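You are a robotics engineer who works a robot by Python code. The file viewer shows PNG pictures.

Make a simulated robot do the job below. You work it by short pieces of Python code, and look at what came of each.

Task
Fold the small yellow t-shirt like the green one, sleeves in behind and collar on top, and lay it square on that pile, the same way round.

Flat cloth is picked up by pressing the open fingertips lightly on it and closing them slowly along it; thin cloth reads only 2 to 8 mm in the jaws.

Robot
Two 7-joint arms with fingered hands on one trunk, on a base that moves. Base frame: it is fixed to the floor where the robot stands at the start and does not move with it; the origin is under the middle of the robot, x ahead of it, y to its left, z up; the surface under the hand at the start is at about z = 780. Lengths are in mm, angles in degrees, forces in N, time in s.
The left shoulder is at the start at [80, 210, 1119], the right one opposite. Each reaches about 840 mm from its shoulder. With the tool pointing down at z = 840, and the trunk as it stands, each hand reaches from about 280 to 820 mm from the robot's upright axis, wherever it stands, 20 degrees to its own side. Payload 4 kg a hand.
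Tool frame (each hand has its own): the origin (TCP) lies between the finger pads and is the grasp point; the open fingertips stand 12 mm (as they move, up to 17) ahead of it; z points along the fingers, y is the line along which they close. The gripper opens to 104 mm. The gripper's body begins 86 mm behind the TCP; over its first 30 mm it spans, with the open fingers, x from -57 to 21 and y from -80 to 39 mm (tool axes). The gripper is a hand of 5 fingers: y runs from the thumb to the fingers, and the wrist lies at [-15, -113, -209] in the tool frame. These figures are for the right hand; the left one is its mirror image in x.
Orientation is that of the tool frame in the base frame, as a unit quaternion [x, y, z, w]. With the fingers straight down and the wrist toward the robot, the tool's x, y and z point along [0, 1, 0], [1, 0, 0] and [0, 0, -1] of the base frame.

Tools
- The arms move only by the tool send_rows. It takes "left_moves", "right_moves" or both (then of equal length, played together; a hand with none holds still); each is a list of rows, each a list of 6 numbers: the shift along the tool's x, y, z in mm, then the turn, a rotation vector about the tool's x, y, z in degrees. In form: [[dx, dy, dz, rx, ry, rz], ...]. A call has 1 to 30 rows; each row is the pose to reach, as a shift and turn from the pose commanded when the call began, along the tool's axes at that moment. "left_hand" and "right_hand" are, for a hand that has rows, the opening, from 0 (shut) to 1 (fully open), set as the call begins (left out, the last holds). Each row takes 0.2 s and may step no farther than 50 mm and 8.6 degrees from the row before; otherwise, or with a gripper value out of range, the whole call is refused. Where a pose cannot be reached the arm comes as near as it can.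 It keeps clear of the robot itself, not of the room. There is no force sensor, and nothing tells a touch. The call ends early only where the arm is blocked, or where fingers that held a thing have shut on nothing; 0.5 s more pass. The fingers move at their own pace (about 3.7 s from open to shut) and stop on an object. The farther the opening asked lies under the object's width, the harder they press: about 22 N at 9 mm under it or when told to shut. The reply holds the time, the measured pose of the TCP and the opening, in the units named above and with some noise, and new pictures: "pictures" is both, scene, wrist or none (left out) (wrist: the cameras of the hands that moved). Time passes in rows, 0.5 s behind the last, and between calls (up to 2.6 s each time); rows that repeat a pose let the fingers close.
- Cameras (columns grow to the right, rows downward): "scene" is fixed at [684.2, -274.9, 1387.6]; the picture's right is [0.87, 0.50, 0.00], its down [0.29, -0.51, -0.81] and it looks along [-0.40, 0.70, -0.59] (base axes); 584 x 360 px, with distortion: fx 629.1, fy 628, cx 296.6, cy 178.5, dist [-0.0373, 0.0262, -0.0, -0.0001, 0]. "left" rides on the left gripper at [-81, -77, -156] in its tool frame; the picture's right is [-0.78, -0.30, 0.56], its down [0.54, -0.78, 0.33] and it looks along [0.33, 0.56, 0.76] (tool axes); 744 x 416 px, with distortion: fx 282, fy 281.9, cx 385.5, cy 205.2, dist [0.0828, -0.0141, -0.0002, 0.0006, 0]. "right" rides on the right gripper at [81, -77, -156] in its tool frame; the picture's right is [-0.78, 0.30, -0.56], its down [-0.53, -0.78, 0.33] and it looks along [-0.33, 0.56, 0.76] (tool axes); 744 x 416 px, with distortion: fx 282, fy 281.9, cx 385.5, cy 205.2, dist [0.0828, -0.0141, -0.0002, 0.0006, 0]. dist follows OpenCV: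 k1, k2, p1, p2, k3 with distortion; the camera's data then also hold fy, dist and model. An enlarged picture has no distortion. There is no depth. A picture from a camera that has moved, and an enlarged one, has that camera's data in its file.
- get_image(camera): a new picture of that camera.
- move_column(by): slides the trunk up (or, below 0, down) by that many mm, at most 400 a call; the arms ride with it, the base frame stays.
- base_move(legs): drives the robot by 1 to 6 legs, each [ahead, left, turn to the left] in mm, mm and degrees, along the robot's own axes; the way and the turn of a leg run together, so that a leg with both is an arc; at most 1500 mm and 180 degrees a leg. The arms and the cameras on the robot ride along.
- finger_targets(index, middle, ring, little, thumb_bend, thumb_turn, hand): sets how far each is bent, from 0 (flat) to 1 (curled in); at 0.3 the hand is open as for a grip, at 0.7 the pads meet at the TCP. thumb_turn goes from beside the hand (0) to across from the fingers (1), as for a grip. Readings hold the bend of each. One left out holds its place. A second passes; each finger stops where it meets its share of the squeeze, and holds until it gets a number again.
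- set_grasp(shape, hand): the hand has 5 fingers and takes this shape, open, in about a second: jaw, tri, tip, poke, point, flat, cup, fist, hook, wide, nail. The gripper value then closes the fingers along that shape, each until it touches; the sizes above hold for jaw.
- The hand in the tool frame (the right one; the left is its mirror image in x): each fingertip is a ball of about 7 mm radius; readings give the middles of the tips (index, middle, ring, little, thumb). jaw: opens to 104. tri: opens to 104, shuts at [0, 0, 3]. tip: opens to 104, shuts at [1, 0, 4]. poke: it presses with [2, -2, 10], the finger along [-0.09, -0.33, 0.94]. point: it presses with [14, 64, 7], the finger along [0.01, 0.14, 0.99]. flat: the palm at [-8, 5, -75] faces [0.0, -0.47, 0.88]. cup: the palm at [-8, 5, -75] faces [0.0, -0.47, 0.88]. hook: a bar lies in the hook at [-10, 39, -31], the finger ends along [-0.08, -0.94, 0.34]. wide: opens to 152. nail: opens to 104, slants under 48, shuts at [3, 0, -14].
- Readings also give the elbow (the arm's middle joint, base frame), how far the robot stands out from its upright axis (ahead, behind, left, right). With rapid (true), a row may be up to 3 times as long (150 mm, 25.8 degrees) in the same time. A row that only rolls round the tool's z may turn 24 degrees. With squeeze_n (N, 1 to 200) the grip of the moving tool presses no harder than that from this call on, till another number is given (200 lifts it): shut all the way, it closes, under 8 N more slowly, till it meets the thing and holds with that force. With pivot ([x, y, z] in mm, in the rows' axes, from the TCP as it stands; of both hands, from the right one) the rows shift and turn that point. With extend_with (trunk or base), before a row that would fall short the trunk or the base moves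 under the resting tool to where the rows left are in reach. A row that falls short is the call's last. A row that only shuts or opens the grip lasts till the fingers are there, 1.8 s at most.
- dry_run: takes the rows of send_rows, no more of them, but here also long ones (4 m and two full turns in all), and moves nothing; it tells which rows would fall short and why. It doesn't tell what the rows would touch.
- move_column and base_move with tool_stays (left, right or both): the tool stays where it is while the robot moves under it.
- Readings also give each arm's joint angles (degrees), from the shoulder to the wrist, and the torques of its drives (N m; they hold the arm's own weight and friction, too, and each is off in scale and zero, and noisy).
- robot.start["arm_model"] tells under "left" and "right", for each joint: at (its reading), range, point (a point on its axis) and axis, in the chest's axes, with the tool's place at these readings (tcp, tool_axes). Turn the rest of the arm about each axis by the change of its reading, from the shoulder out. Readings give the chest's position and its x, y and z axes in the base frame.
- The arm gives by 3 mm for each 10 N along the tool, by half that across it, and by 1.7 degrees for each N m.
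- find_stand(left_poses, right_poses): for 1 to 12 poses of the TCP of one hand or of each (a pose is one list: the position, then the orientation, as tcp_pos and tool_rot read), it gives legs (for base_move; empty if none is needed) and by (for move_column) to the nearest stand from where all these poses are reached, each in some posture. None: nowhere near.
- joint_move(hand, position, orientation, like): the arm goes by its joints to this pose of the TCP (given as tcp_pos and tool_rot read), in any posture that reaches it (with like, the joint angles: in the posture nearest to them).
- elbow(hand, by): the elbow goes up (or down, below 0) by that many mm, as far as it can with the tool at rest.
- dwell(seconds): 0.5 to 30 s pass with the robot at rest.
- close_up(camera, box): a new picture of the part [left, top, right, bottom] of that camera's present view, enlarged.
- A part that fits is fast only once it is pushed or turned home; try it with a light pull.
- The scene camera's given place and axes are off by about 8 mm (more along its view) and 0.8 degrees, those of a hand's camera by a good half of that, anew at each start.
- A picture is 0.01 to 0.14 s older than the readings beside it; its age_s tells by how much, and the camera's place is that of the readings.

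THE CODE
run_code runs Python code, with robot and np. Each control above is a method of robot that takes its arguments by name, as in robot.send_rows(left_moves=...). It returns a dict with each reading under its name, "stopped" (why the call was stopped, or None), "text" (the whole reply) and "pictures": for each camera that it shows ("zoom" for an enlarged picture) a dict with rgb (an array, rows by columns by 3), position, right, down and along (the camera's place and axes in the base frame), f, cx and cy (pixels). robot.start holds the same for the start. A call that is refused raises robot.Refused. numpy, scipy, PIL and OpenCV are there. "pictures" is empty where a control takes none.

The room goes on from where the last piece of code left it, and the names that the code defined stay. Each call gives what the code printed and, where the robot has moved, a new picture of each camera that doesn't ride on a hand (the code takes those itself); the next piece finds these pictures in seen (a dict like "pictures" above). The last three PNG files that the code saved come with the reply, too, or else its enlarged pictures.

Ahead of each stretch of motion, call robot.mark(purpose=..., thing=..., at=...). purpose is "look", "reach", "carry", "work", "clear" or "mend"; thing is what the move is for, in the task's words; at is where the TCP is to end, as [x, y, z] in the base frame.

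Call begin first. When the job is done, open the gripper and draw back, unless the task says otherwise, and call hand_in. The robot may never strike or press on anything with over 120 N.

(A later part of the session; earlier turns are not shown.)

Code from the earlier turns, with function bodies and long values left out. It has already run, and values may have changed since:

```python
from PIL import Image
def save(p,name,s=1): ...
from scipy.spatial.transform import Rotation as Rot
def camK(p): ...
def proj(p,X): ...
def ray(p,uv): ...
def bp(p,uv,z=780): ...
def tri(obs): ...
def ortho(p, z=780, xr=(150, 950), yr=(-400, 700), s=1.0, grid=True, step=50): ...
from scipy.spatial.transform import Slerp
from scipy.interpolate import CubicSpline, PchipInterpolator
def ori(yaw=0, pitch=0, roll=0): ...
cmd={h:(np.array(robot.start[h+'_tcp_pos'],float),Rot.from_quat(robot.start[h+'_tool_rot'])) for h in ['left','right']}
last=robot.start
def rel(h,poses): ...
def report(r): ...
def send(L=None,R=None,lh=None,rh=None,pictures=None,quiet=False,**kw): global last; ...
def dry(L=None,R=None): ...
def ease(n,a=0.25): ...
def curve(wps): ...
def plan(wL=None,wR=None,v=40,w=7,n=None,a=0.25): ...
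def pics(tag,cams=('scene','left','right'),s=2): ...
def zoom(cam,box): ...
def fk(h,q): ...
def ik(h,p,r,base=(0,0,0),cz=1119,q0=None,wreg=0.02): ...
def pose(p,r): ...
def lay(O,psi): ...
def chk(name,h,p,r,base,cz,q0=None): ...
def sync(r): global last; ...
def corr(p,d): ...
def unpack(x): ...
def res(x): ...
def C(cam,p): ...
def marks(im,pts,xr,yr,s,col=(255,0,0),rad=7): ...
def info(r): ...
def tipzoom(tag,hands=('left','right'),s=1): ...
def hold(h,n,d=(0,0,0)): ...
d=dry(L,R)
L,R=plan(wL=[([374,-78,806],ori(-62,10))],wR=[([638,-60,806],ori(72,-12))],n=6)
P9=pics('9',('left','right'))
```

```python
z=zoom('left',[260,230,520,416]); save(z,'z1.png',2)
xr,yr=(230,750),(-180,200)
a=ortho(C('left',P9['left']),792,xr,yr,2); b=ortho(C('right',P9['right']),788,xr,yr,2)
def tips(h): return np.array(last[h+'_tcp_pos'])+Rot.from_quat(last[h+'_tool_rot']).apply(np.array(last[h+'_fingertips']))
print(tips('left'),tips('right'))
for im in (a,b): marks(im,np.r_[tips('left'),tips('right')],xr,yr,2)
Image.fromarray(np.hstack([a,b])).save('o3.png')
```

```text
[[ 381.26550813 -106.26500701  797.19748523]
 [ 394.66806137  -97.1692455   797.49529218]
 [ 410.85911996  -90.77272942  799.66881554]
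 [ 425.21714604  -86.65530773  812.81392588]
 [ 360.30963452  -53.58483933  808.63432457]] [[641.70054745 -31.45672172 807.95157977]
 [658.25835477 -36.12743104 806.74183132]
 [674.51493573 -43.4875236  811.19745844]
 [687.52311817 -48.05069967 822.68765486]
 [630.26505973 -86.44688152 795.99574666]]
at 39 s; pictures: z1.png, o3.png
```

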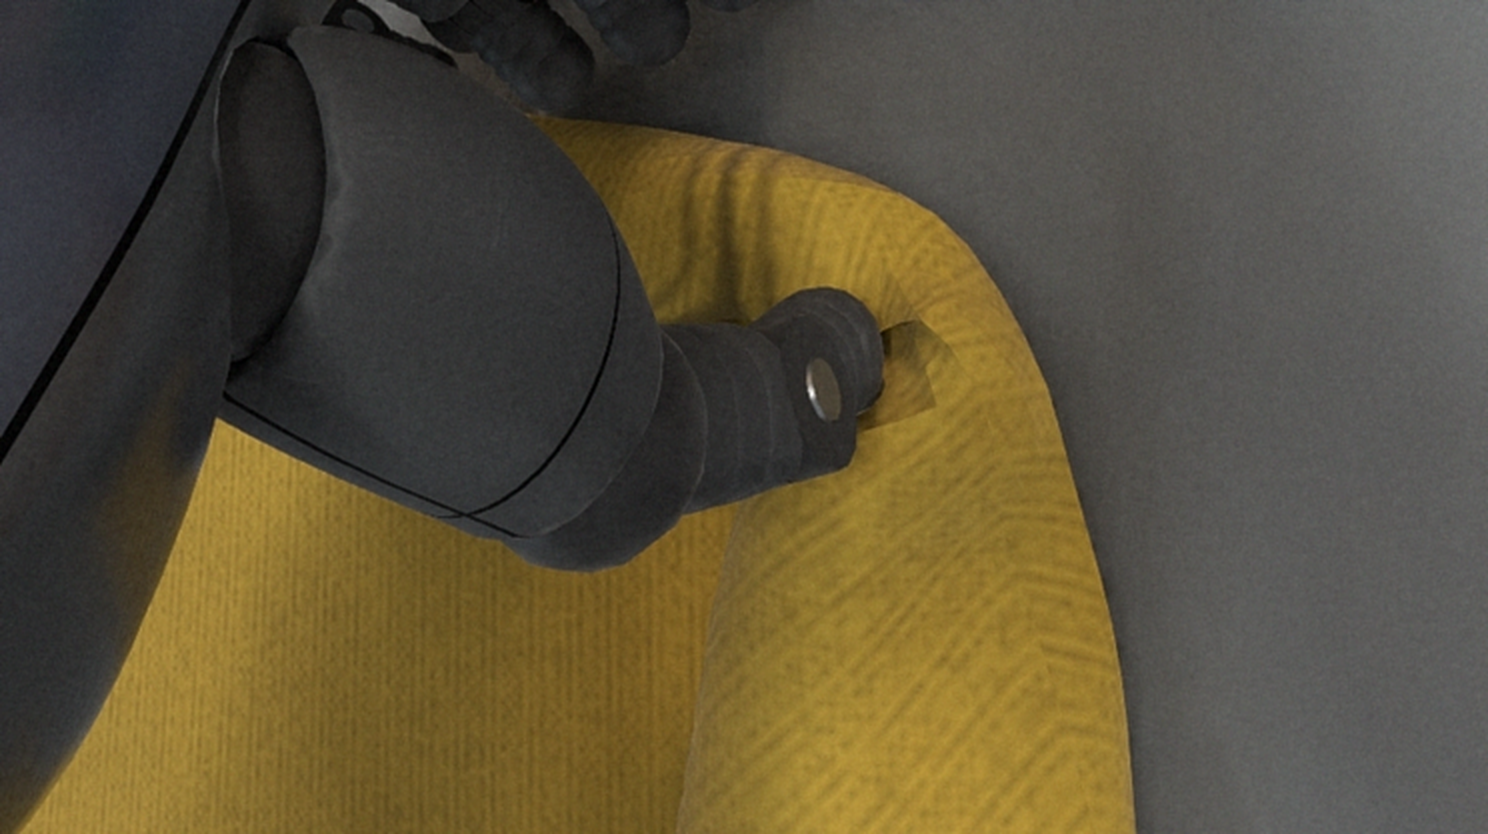

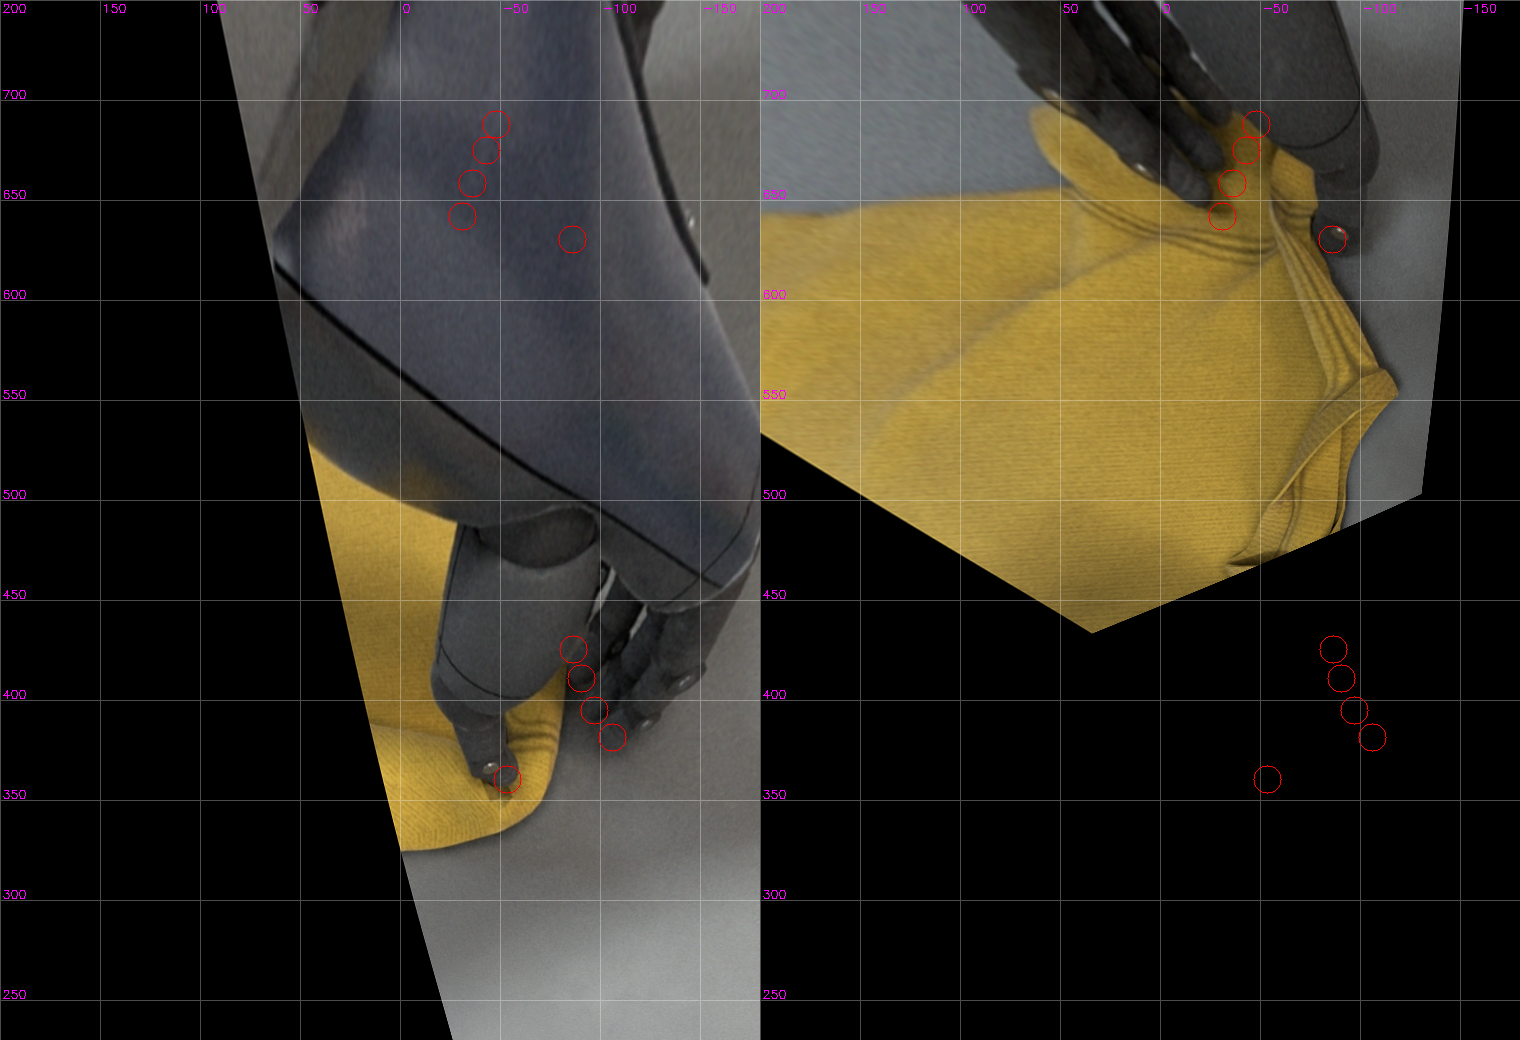

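```python
def base_now():
    return np.array(last['robot x, y, heading'],float)
def leg_to(tgt):
    b=base_now(); dth=tgt[2]-b[2]; d=np.array(tgt[:2])-b[:2]
    a=np.radians(b[2]+dth/2); k=np.sinc(np.radians(dth)/2/np.pi)
    return [float((d[0]*np.cos(a)+d[1]*np.sin(a))/k),float((-d[0]*np.sin(a)+d[1]*np.cos(a))/k),float(dth)]
def pre(p,r,tgt):
    # pose to take now so that after the drive to tgt the hand is at p,r
    b=base_now(); Rr=Rot.from_euler('z',b[2]-tgt[2],degrees=True)
    return Rr.apply(np.array(p,float)-[tgt[0],tgt[1],0])+[b[0],b[1],0], Rr*r
T2=(-55,135,4)
robot.mark(purpose='clear',thing='yellow t-shirt',at=[370,-110,1060])
L,R=plan(wL=[([372,-66,880],ori(-58,6)),pre([370,350,1060],ori(0),T2)],wR=[([632,-56,880],ori(68,-8)),pre([370,-110,1060],ori(0),T2)],v=48,w=8,a=0.15)
print(len(L),leg_to(T2)); d=dry(L,R)
```

```text
27 [-67.94419126086437, -73.37056544762686, -16.7]
every row is in reach
left fingertips at the last pose, as now bent (base frame): [[369.0, 549.0, 1057.0], [364.0, 566.0, 1057.0], [359.0, 582.0, 1060.0], [357.0, 597.0, 1073.0], [312.0, 539.0, 1058.0]]
right fingertips at the last pose, as now bent (base frame): [[498.0, 121.0, 1056.0], [504.0, 105.0, 1056.0], [508.0, 89.0, 1060.0], [514.0, 75.0, 1072.0], [445.0, 99.0, 1057.0]]
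at 39 s; pictures: scene
```

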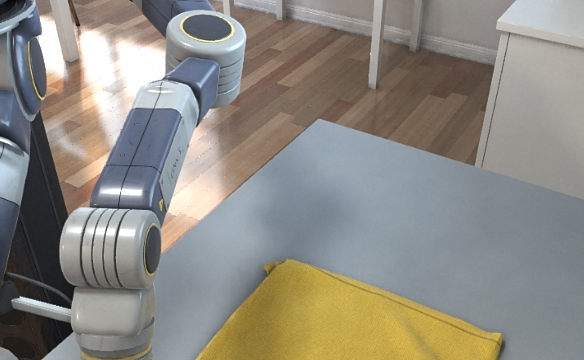

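```python
def plan(wL=None,wR=None,v=40,w=7,n=None,a=0.25):
    ws={'left':wL,'right':wR}; Cc={}; seg={}
    for h,wp in ws.items():
        if wp is None: continue
        wps=[cmd[h]]+list(wp)
        P=np.array([x[0] for x in wps],float); Rs=Rot.concatenate([x[1] for x in wps])
        seg[h]=np.maximum(np.linalg.norm(np.diff(P,axis=0),axis=1)/v,np.degrees((Rs[:-1].inv()*Rs[1:]).magnitude())/w)+1e-3
        Cc[h]=(P,Rs)
    if len(Cc)==2 and len(wL)==len(wR):
        m=np.maximum(seg['left'],seg['right']); seg={h:m for h in seg}
    U={h:np.r_[0,np.cumsum(s)]/s.sum() for h,s in seg.items()}
    for nn in ([n] if n else range(1,200)):
        s=np.clip(ease(nn,a),0,1); out={}; ok=True
        for h,(P,Rs) in Cc.items():
            u=U[h].copy(); u[-1]=1.0
            pp=PchipInterpolator(u,P)(s); rr=Slerp(u,Rs)(s)
            out[h]=[(pp[i],rr[i]) for i in range(nn)]
            seq=[cmd[h]]+out[h]
            for i in range(nn):
                if np.linalg.norm(seq[i+1][0]-seq[i][0])>min(v*1.08,49.5) or np.degrees((seq[i][1].inv()*seq[i+1][1]).magnitude())>min(w*1.08,8.5): ok=False
        if ok or n: return out.get('left'),out.get('right')
L,R=plan(wL=[([372,-66,880],ori(-58,6)),pre([370,350,1060],ori(0),T2)],wR=[([632,-56,880],ori(68,-8)),pre([370,-110,1060],ori(0),T2)],v=48,w=8,a=0.15)
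print(len(L)); r=send(L,R)
Pa=pics('a',('left','right'))
r=robot.base_move(legs=[leg_to(T2)]); sync(r); report(r); print(r['robot x, y, heading'],r['chest position'])
P10=pics('10',('scene','left','right'))
def mosaic(P,z=786,xr=(170,830),yr=(-250,450),s=1.1,cams=('left','right')):
    return np.hstack([ortho(C(c,P[c]),z,xr,yr,s) for c in cams])
Image.fromarray(mosaic(P10)).save('o10.png')
```

```text
25
t=45.2 stopped=None
 left: pos [ 339.7  546.8 1060.6] err [-1.1 -2.2  0.6] rerr [-0.   0.2 -0.1] w 42.8 J [55.9, 96.9, -56.6, 115.6, 79.9, -96.1, 53.7] elb [50.0, 739.0, 1145.0]
 right: pos [ 473.2  107.6 1060.6] err [ 0.2 -0.8  0.6] rerr [0.1 0.2 0.1] w 41.8 J [75.5, 96.0, -53.8, 119.2, 85.4, -93.8, 47.4] elb [303.0, -203.0, 1140.0]
t=47.0 stopped=None
 left: pos [ 370.1  344.5 1061.6] err [0. 0. 0.] rerr [0. 0. 0.] w 42.8 J [55.8, 97.0, -56.5, 115.6, 79.9, -96.2, 53.8] elb [151.0, 615.0, 1146.0]
 right: pos [ 367.4 -114.  1060.2] err [0. 0. 0.] rerr [0. 0. 0.] w 41.6 J [75.5, 95.9, -53.8, 119.3, 85.3, -93.8, 47.4] elb [113.0, -360.0, 1139.0]
[-54.0, 133.9, 3.3] [-53.5, 134.1, 1120.1]
at 47 s; pictures: scene, left_10.png, right_10.png, o10.png
```

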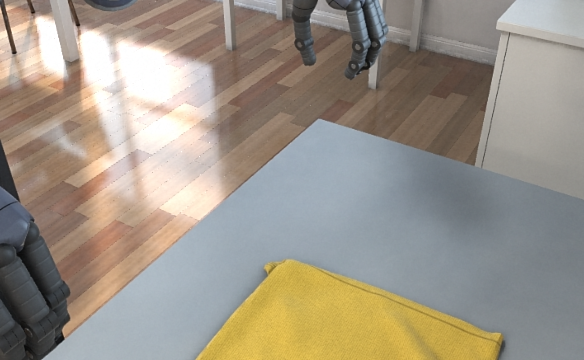

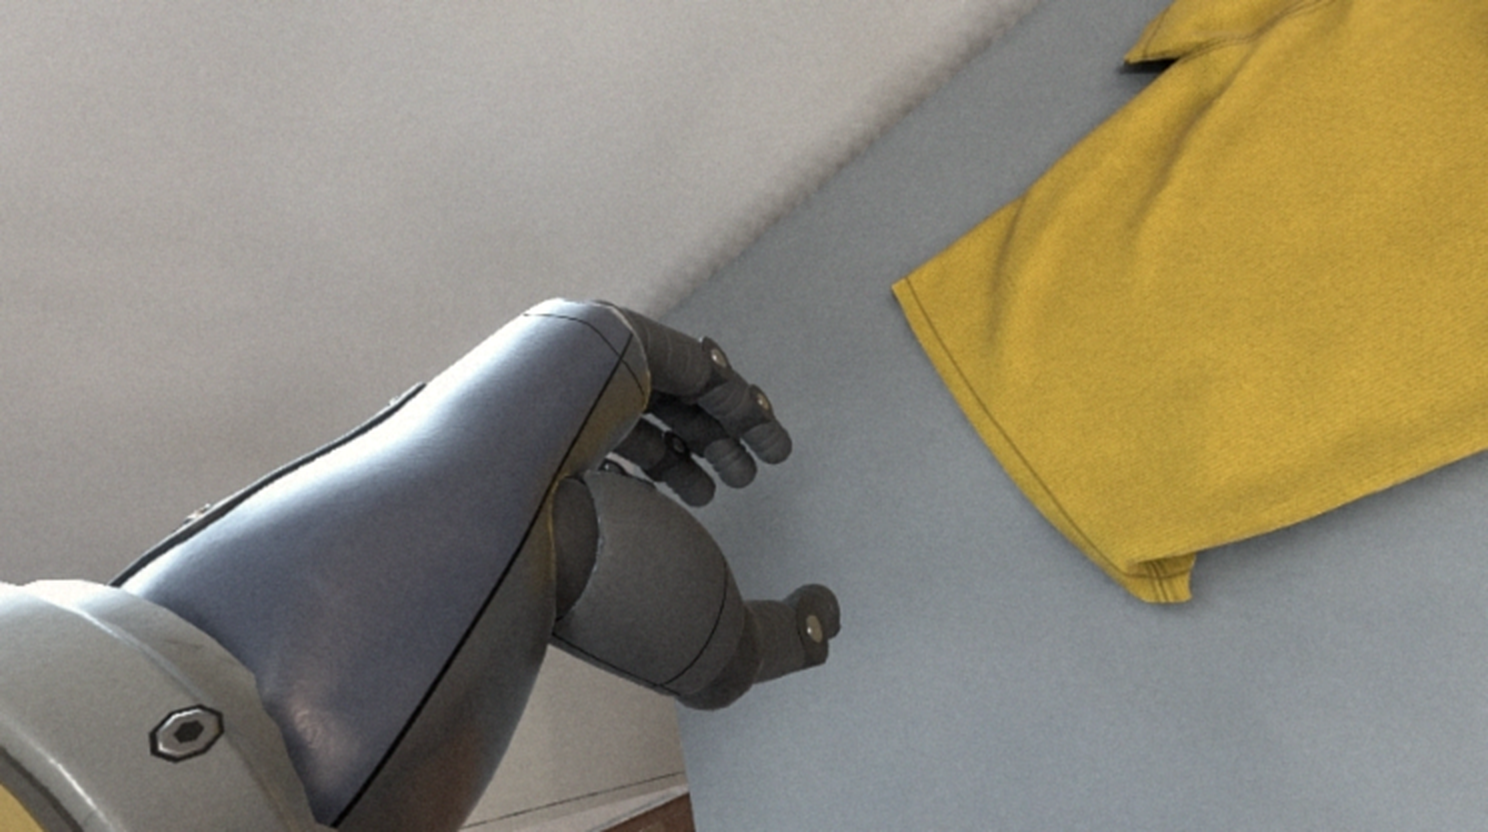

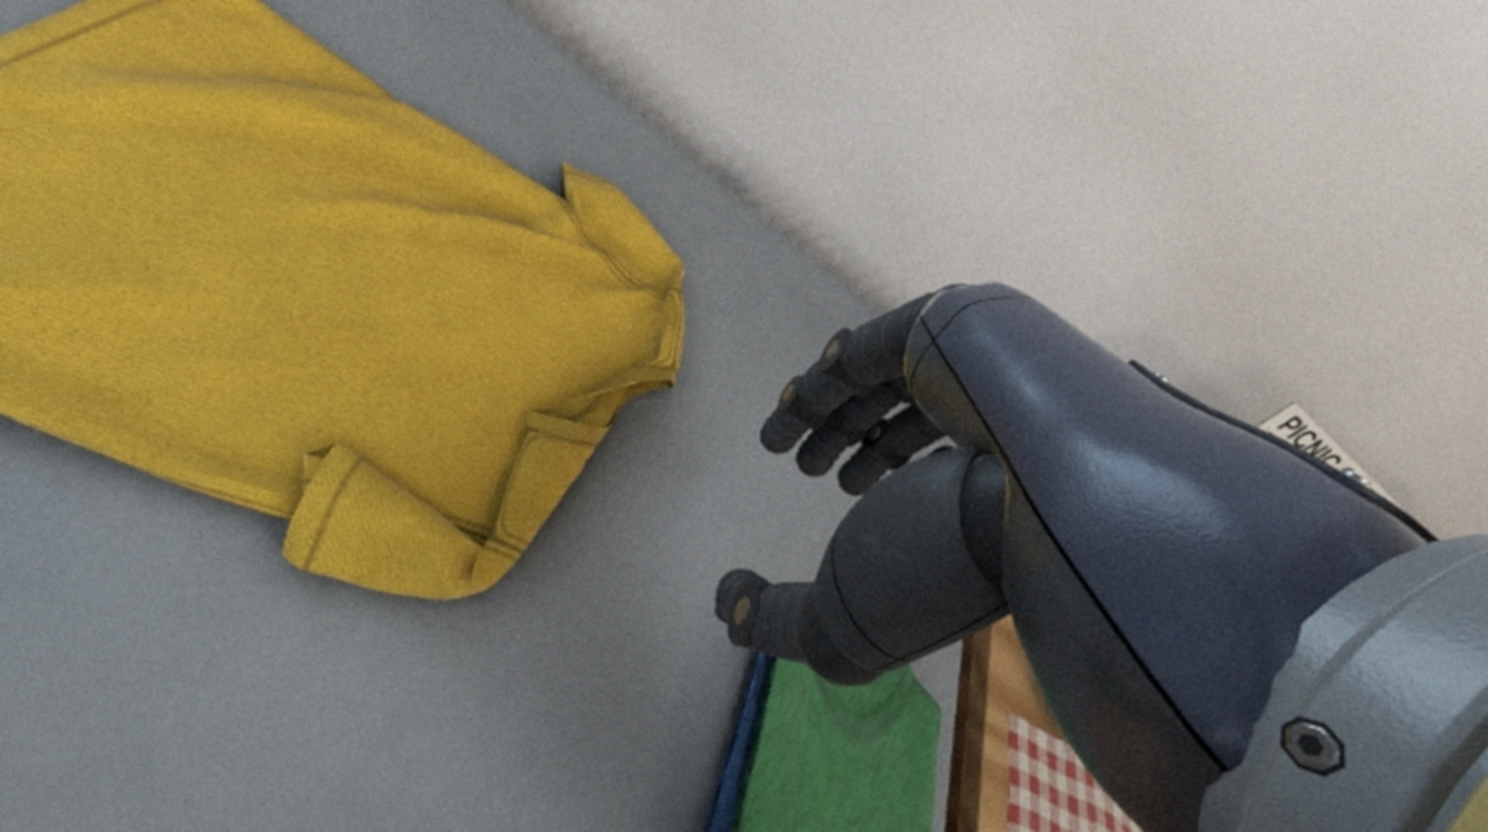

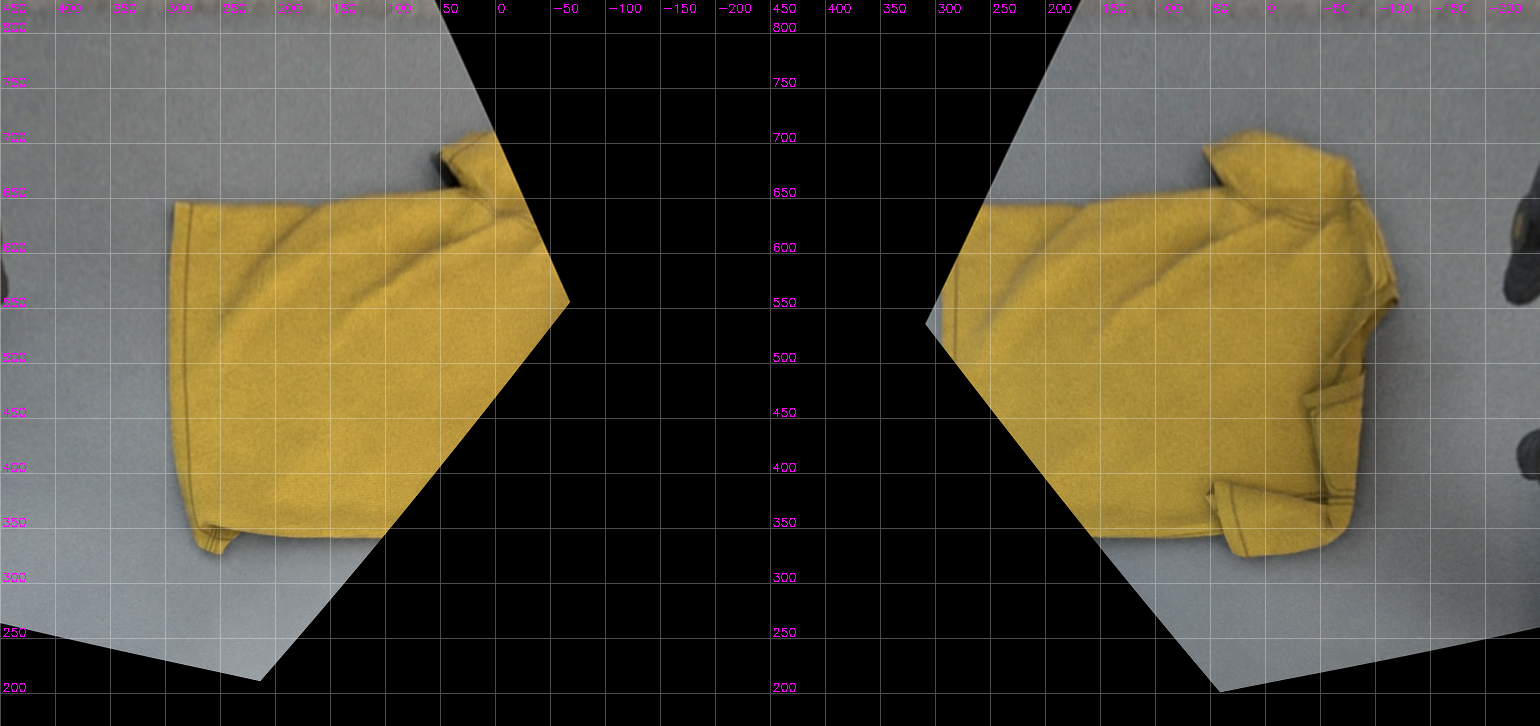

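```python
z1=zoom('right',[130,190,330,310]); save(z1,'z1.png',2)
z2=zoom('right',[230,70,390,220]); save(z2,'z2.png',2)
z3=zoom('left',[520,240,660,320]); save(z3,'z3.png',2)
```

```text
at 47 s; pictures: z1.png, z2.png, z3.png
```

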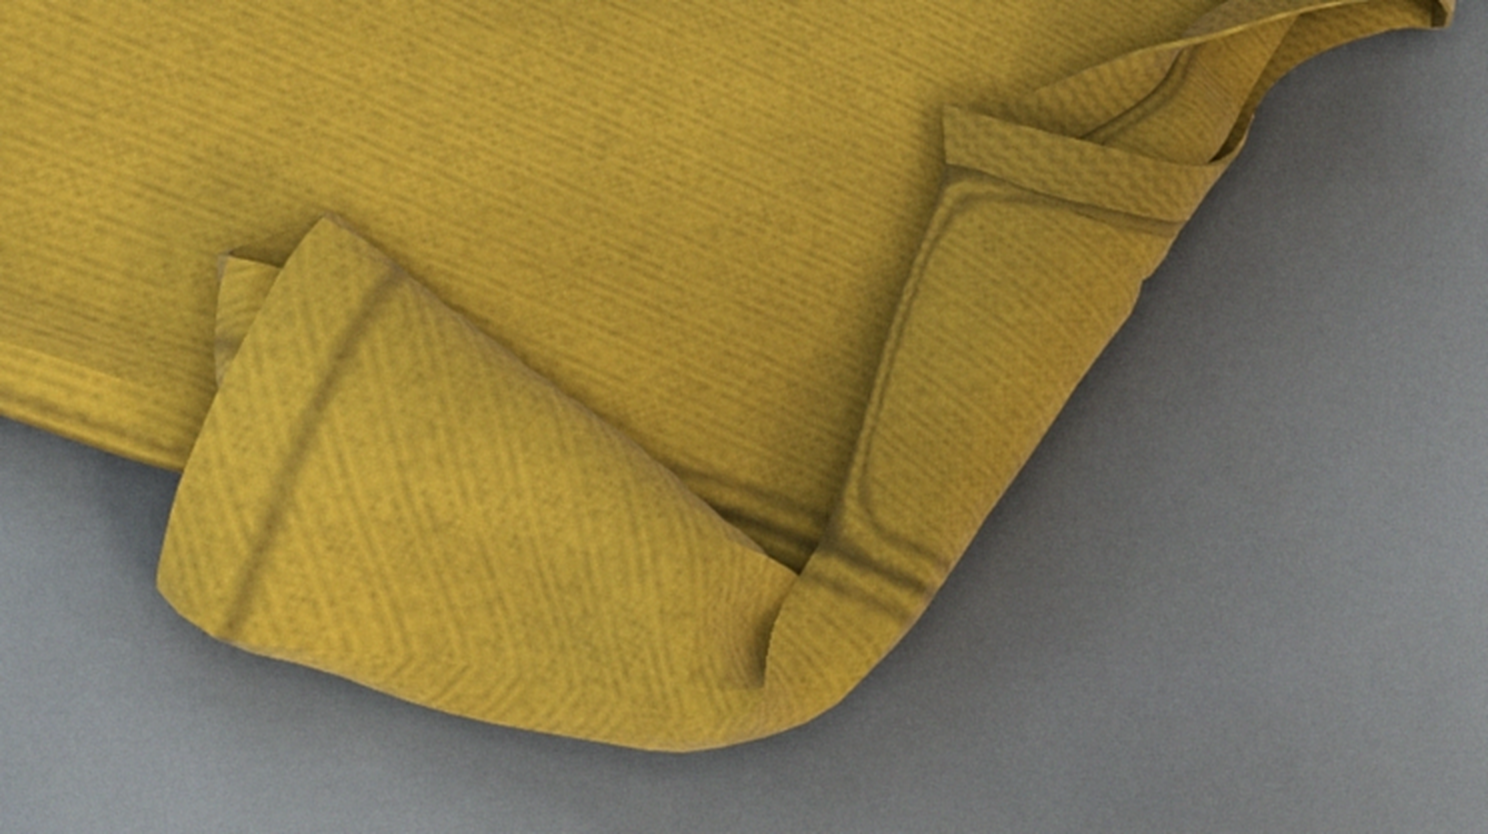

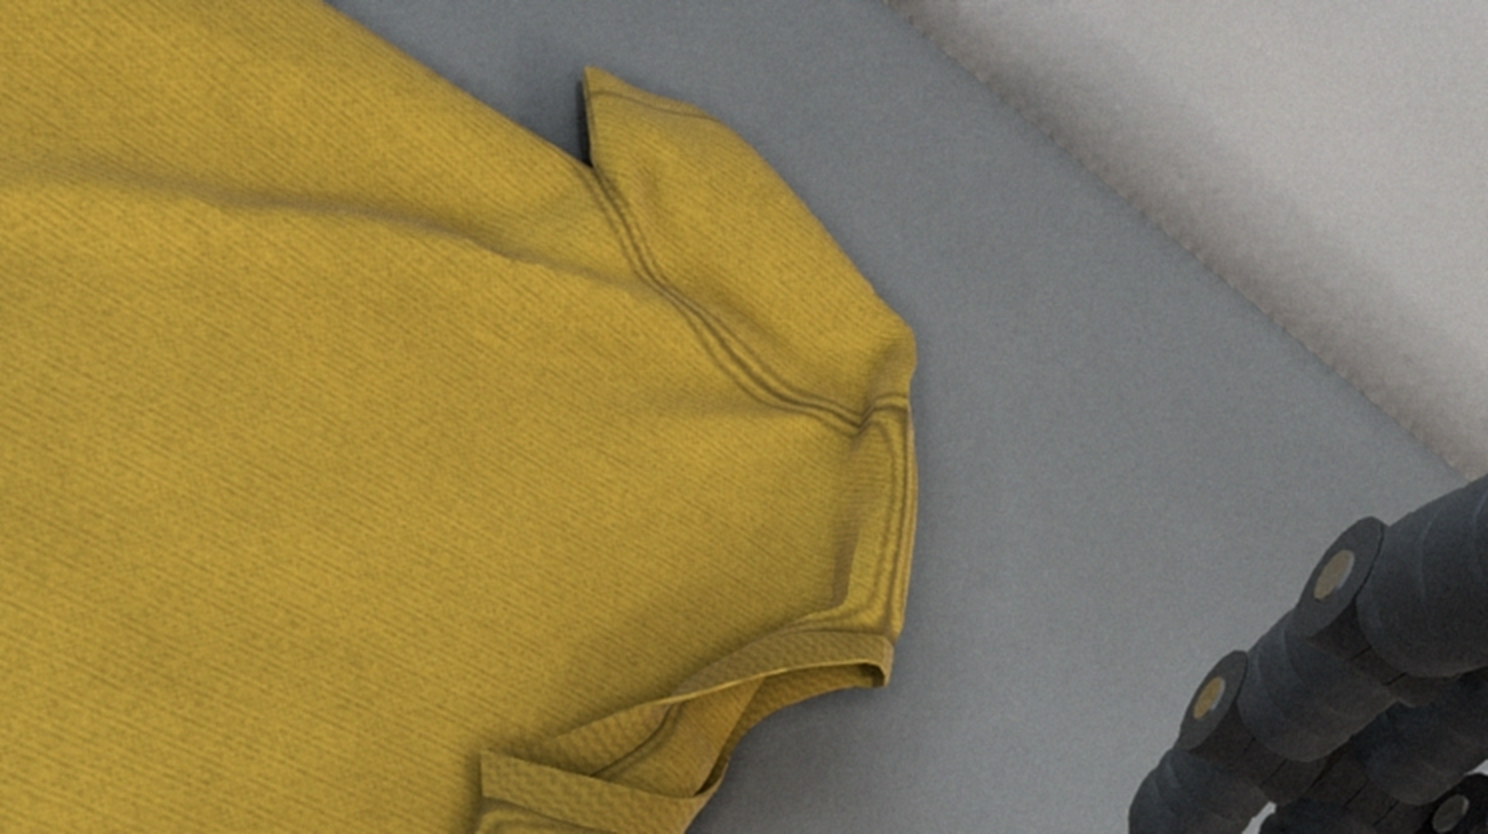

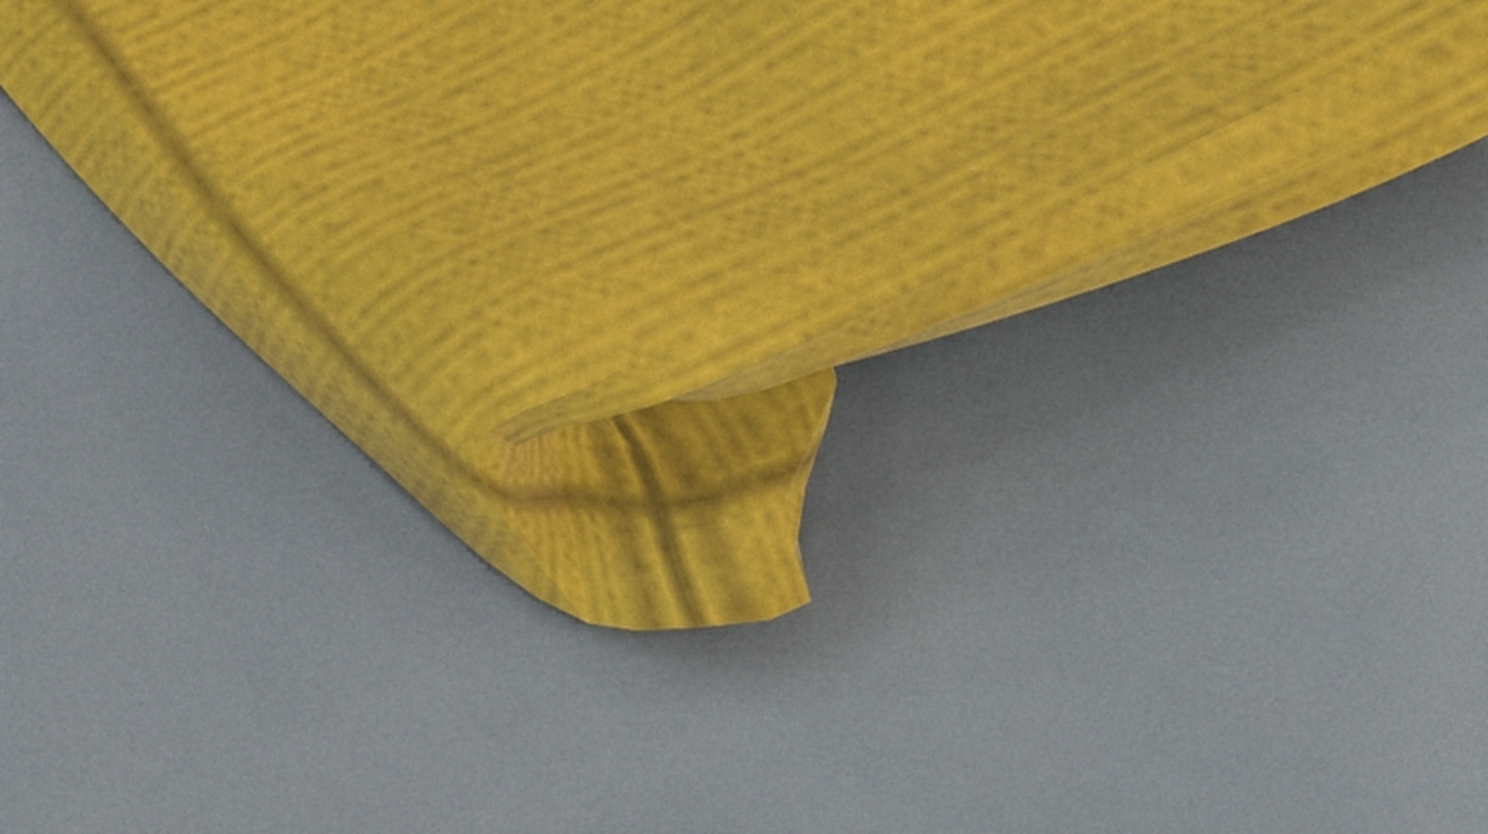

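```python
save(Pa['right'],'ra.png',2); save(Pa['left'],'la.png',2)
xr,yr=(290,740),(-150,110)
Image.fromarray(np.hstack([ortho(C('right',p),795,xr,yr,2.2) for p in (Pa['right'],P10['right'])])).save('o3.png')
```

```text
at 47 s; pictures: ra.png, la.png, o3.png
```

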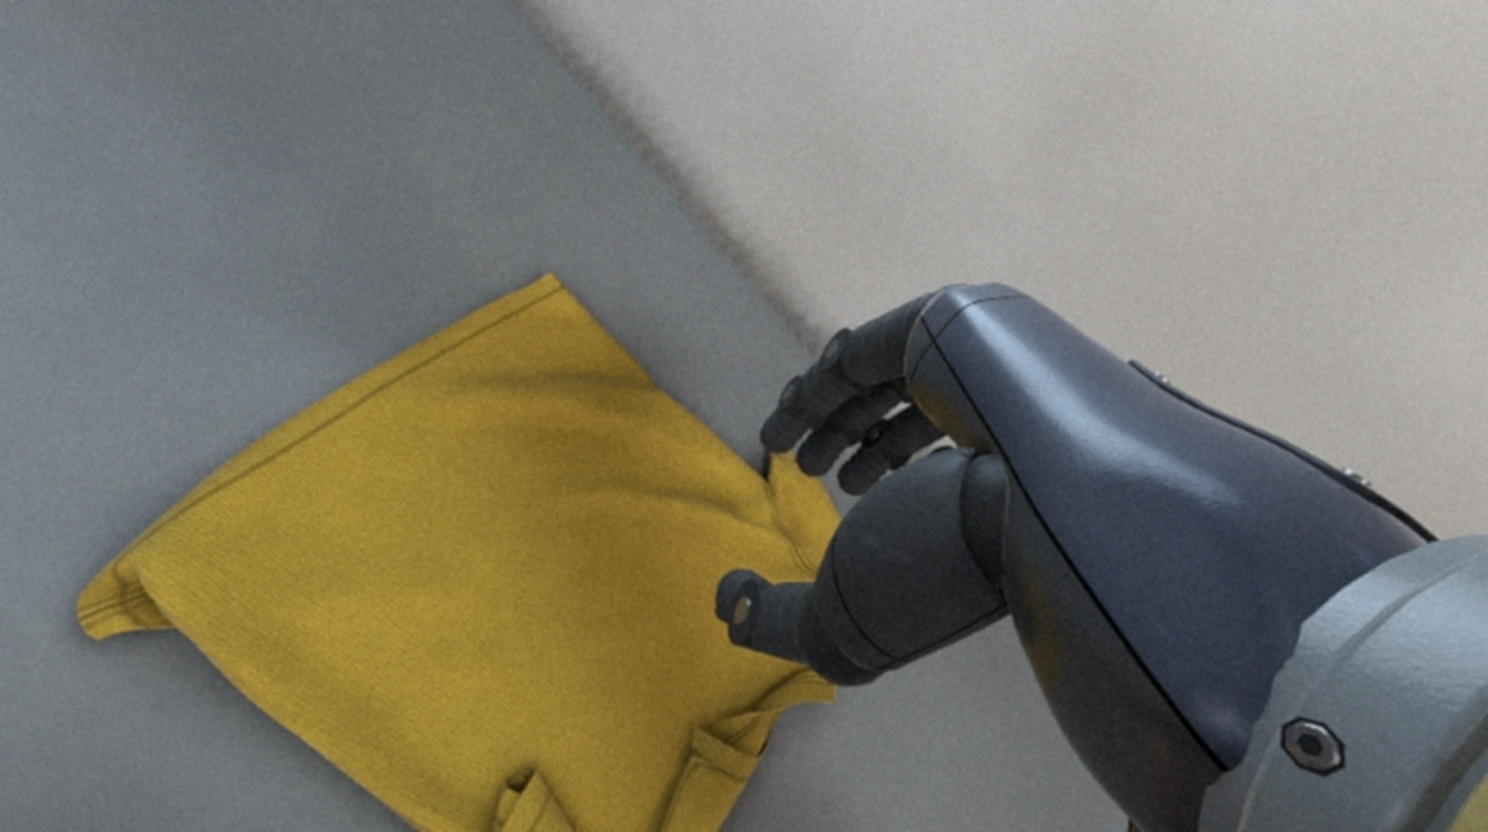

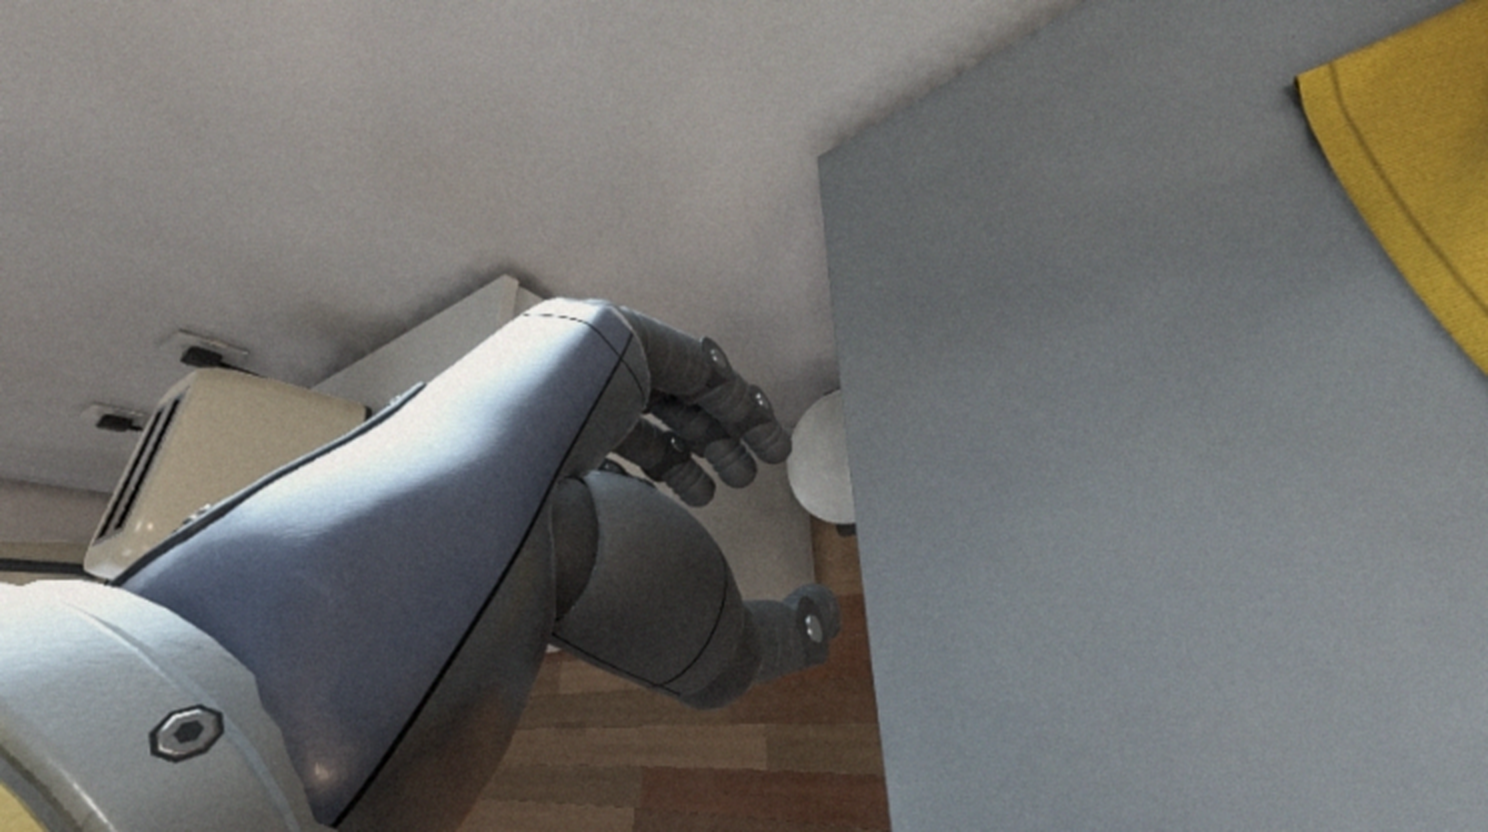

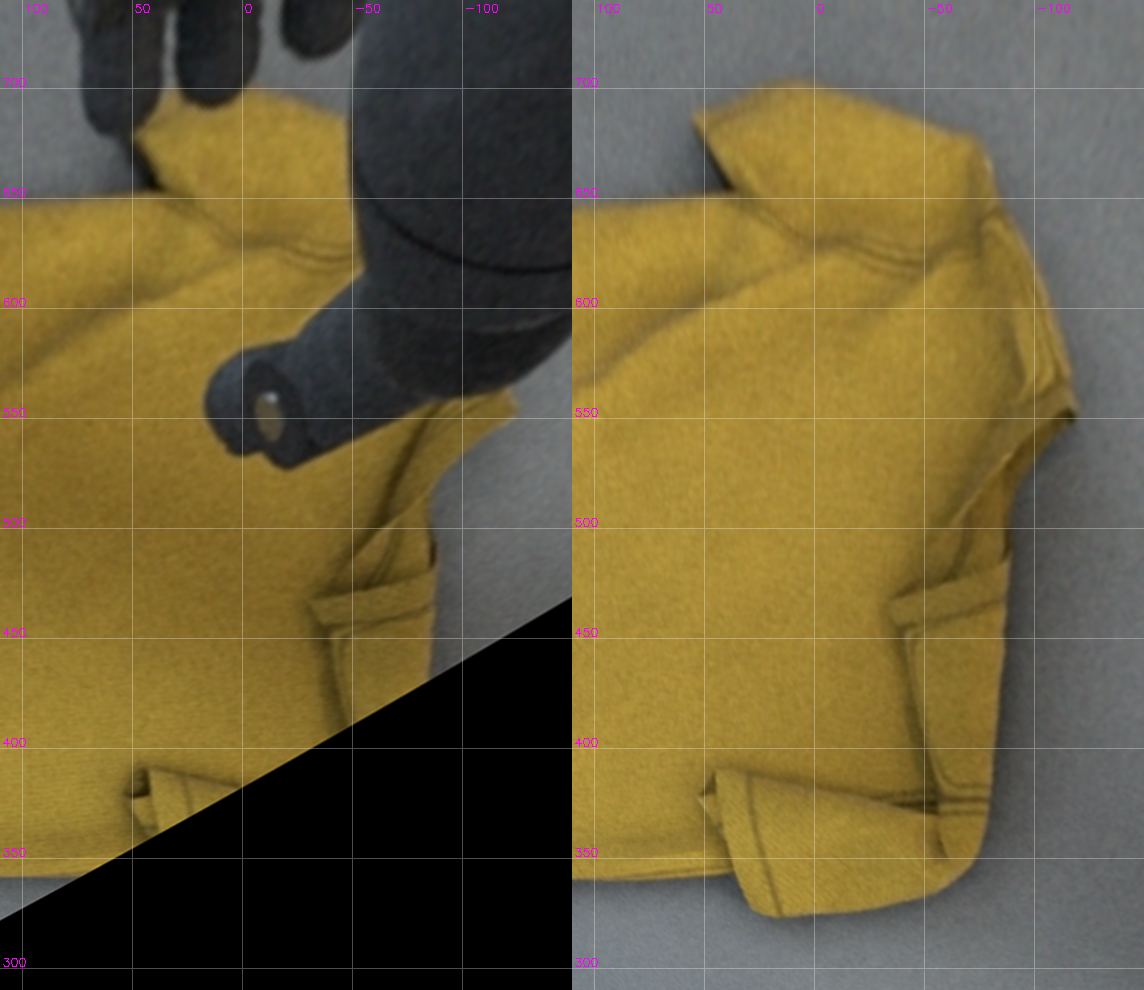

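```python
robot.mark(purpose='reach',thing='yellow t-shirt: near sleeve and near hem corner',at=[368,15,800])
L,R=plan(wL=[([333,256,860],ori(0,0))],wR=[([366,14,865],ori(5,6))],v=46)
print(len(L)); d=dry(L,R)
if 'every row is in reach' in d['text']:
    r=send(L,R,lh=0.3,rh=0.36); P11=pics('11',('left','right'))
    zl11=zoom('left',[340,200,540,380]); zr11=zoom('right',[220,200,420,380])
    a=ortho(C('left',zl11),790,(290,420),(200,320),5,step=10); b=ortho(C('right',zr11),798,(300,430),(-50,70),5,step=10)
    marks(a,tips('left'),(290,420),(200,320),5); marks(b,tips('right'),(300,430),(-50,70),5)
    Image.fromarray(np.hstack([a,b])).save('o3.png')
```

```text
6
every row is in reach
left fingertips at the last pose, as now bent (base frame): [[362.0, 251.0, 856.0], [362.0, 268.0, 856.0], [362.0, 285.0, 859.0], [364.0, 300.0, 872.0], [305.0, 257.0, 857.0]]
right fingertips at the last pose, as now bent (base frame): [[393.0, 22.0, 857.0], [396.0, 5.0, 857.0], [397.0, -12.0, 862.0], [401.0, -27.0, 873.0], [337.0, 11.0, 864.0]]
t=49.3 stopped=None
 left: pos [334.2 256.7 860.3] err [1.2 0.7 0.3] rerr [-0.1  0.2  0. ] w 32.0 J [42.1, 77.3, -97.9, 128.2, 38.5, -87.3, 83.7] elb [204.0, 572.0, 1057.0]
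 right: pos [367.   13.3 865. ] err [ 1.  -0.7  0. ] rerr [-0.3 -0.1  0.1] w 35.8 J [51.5, 80.2, -93.8, 123.7, 50.1, -82.3, 71.8] elb [219.0, -304.0, 1070.0]
at 49 s; pictures: scene, left_11.png, right_11.png, o3.png
```

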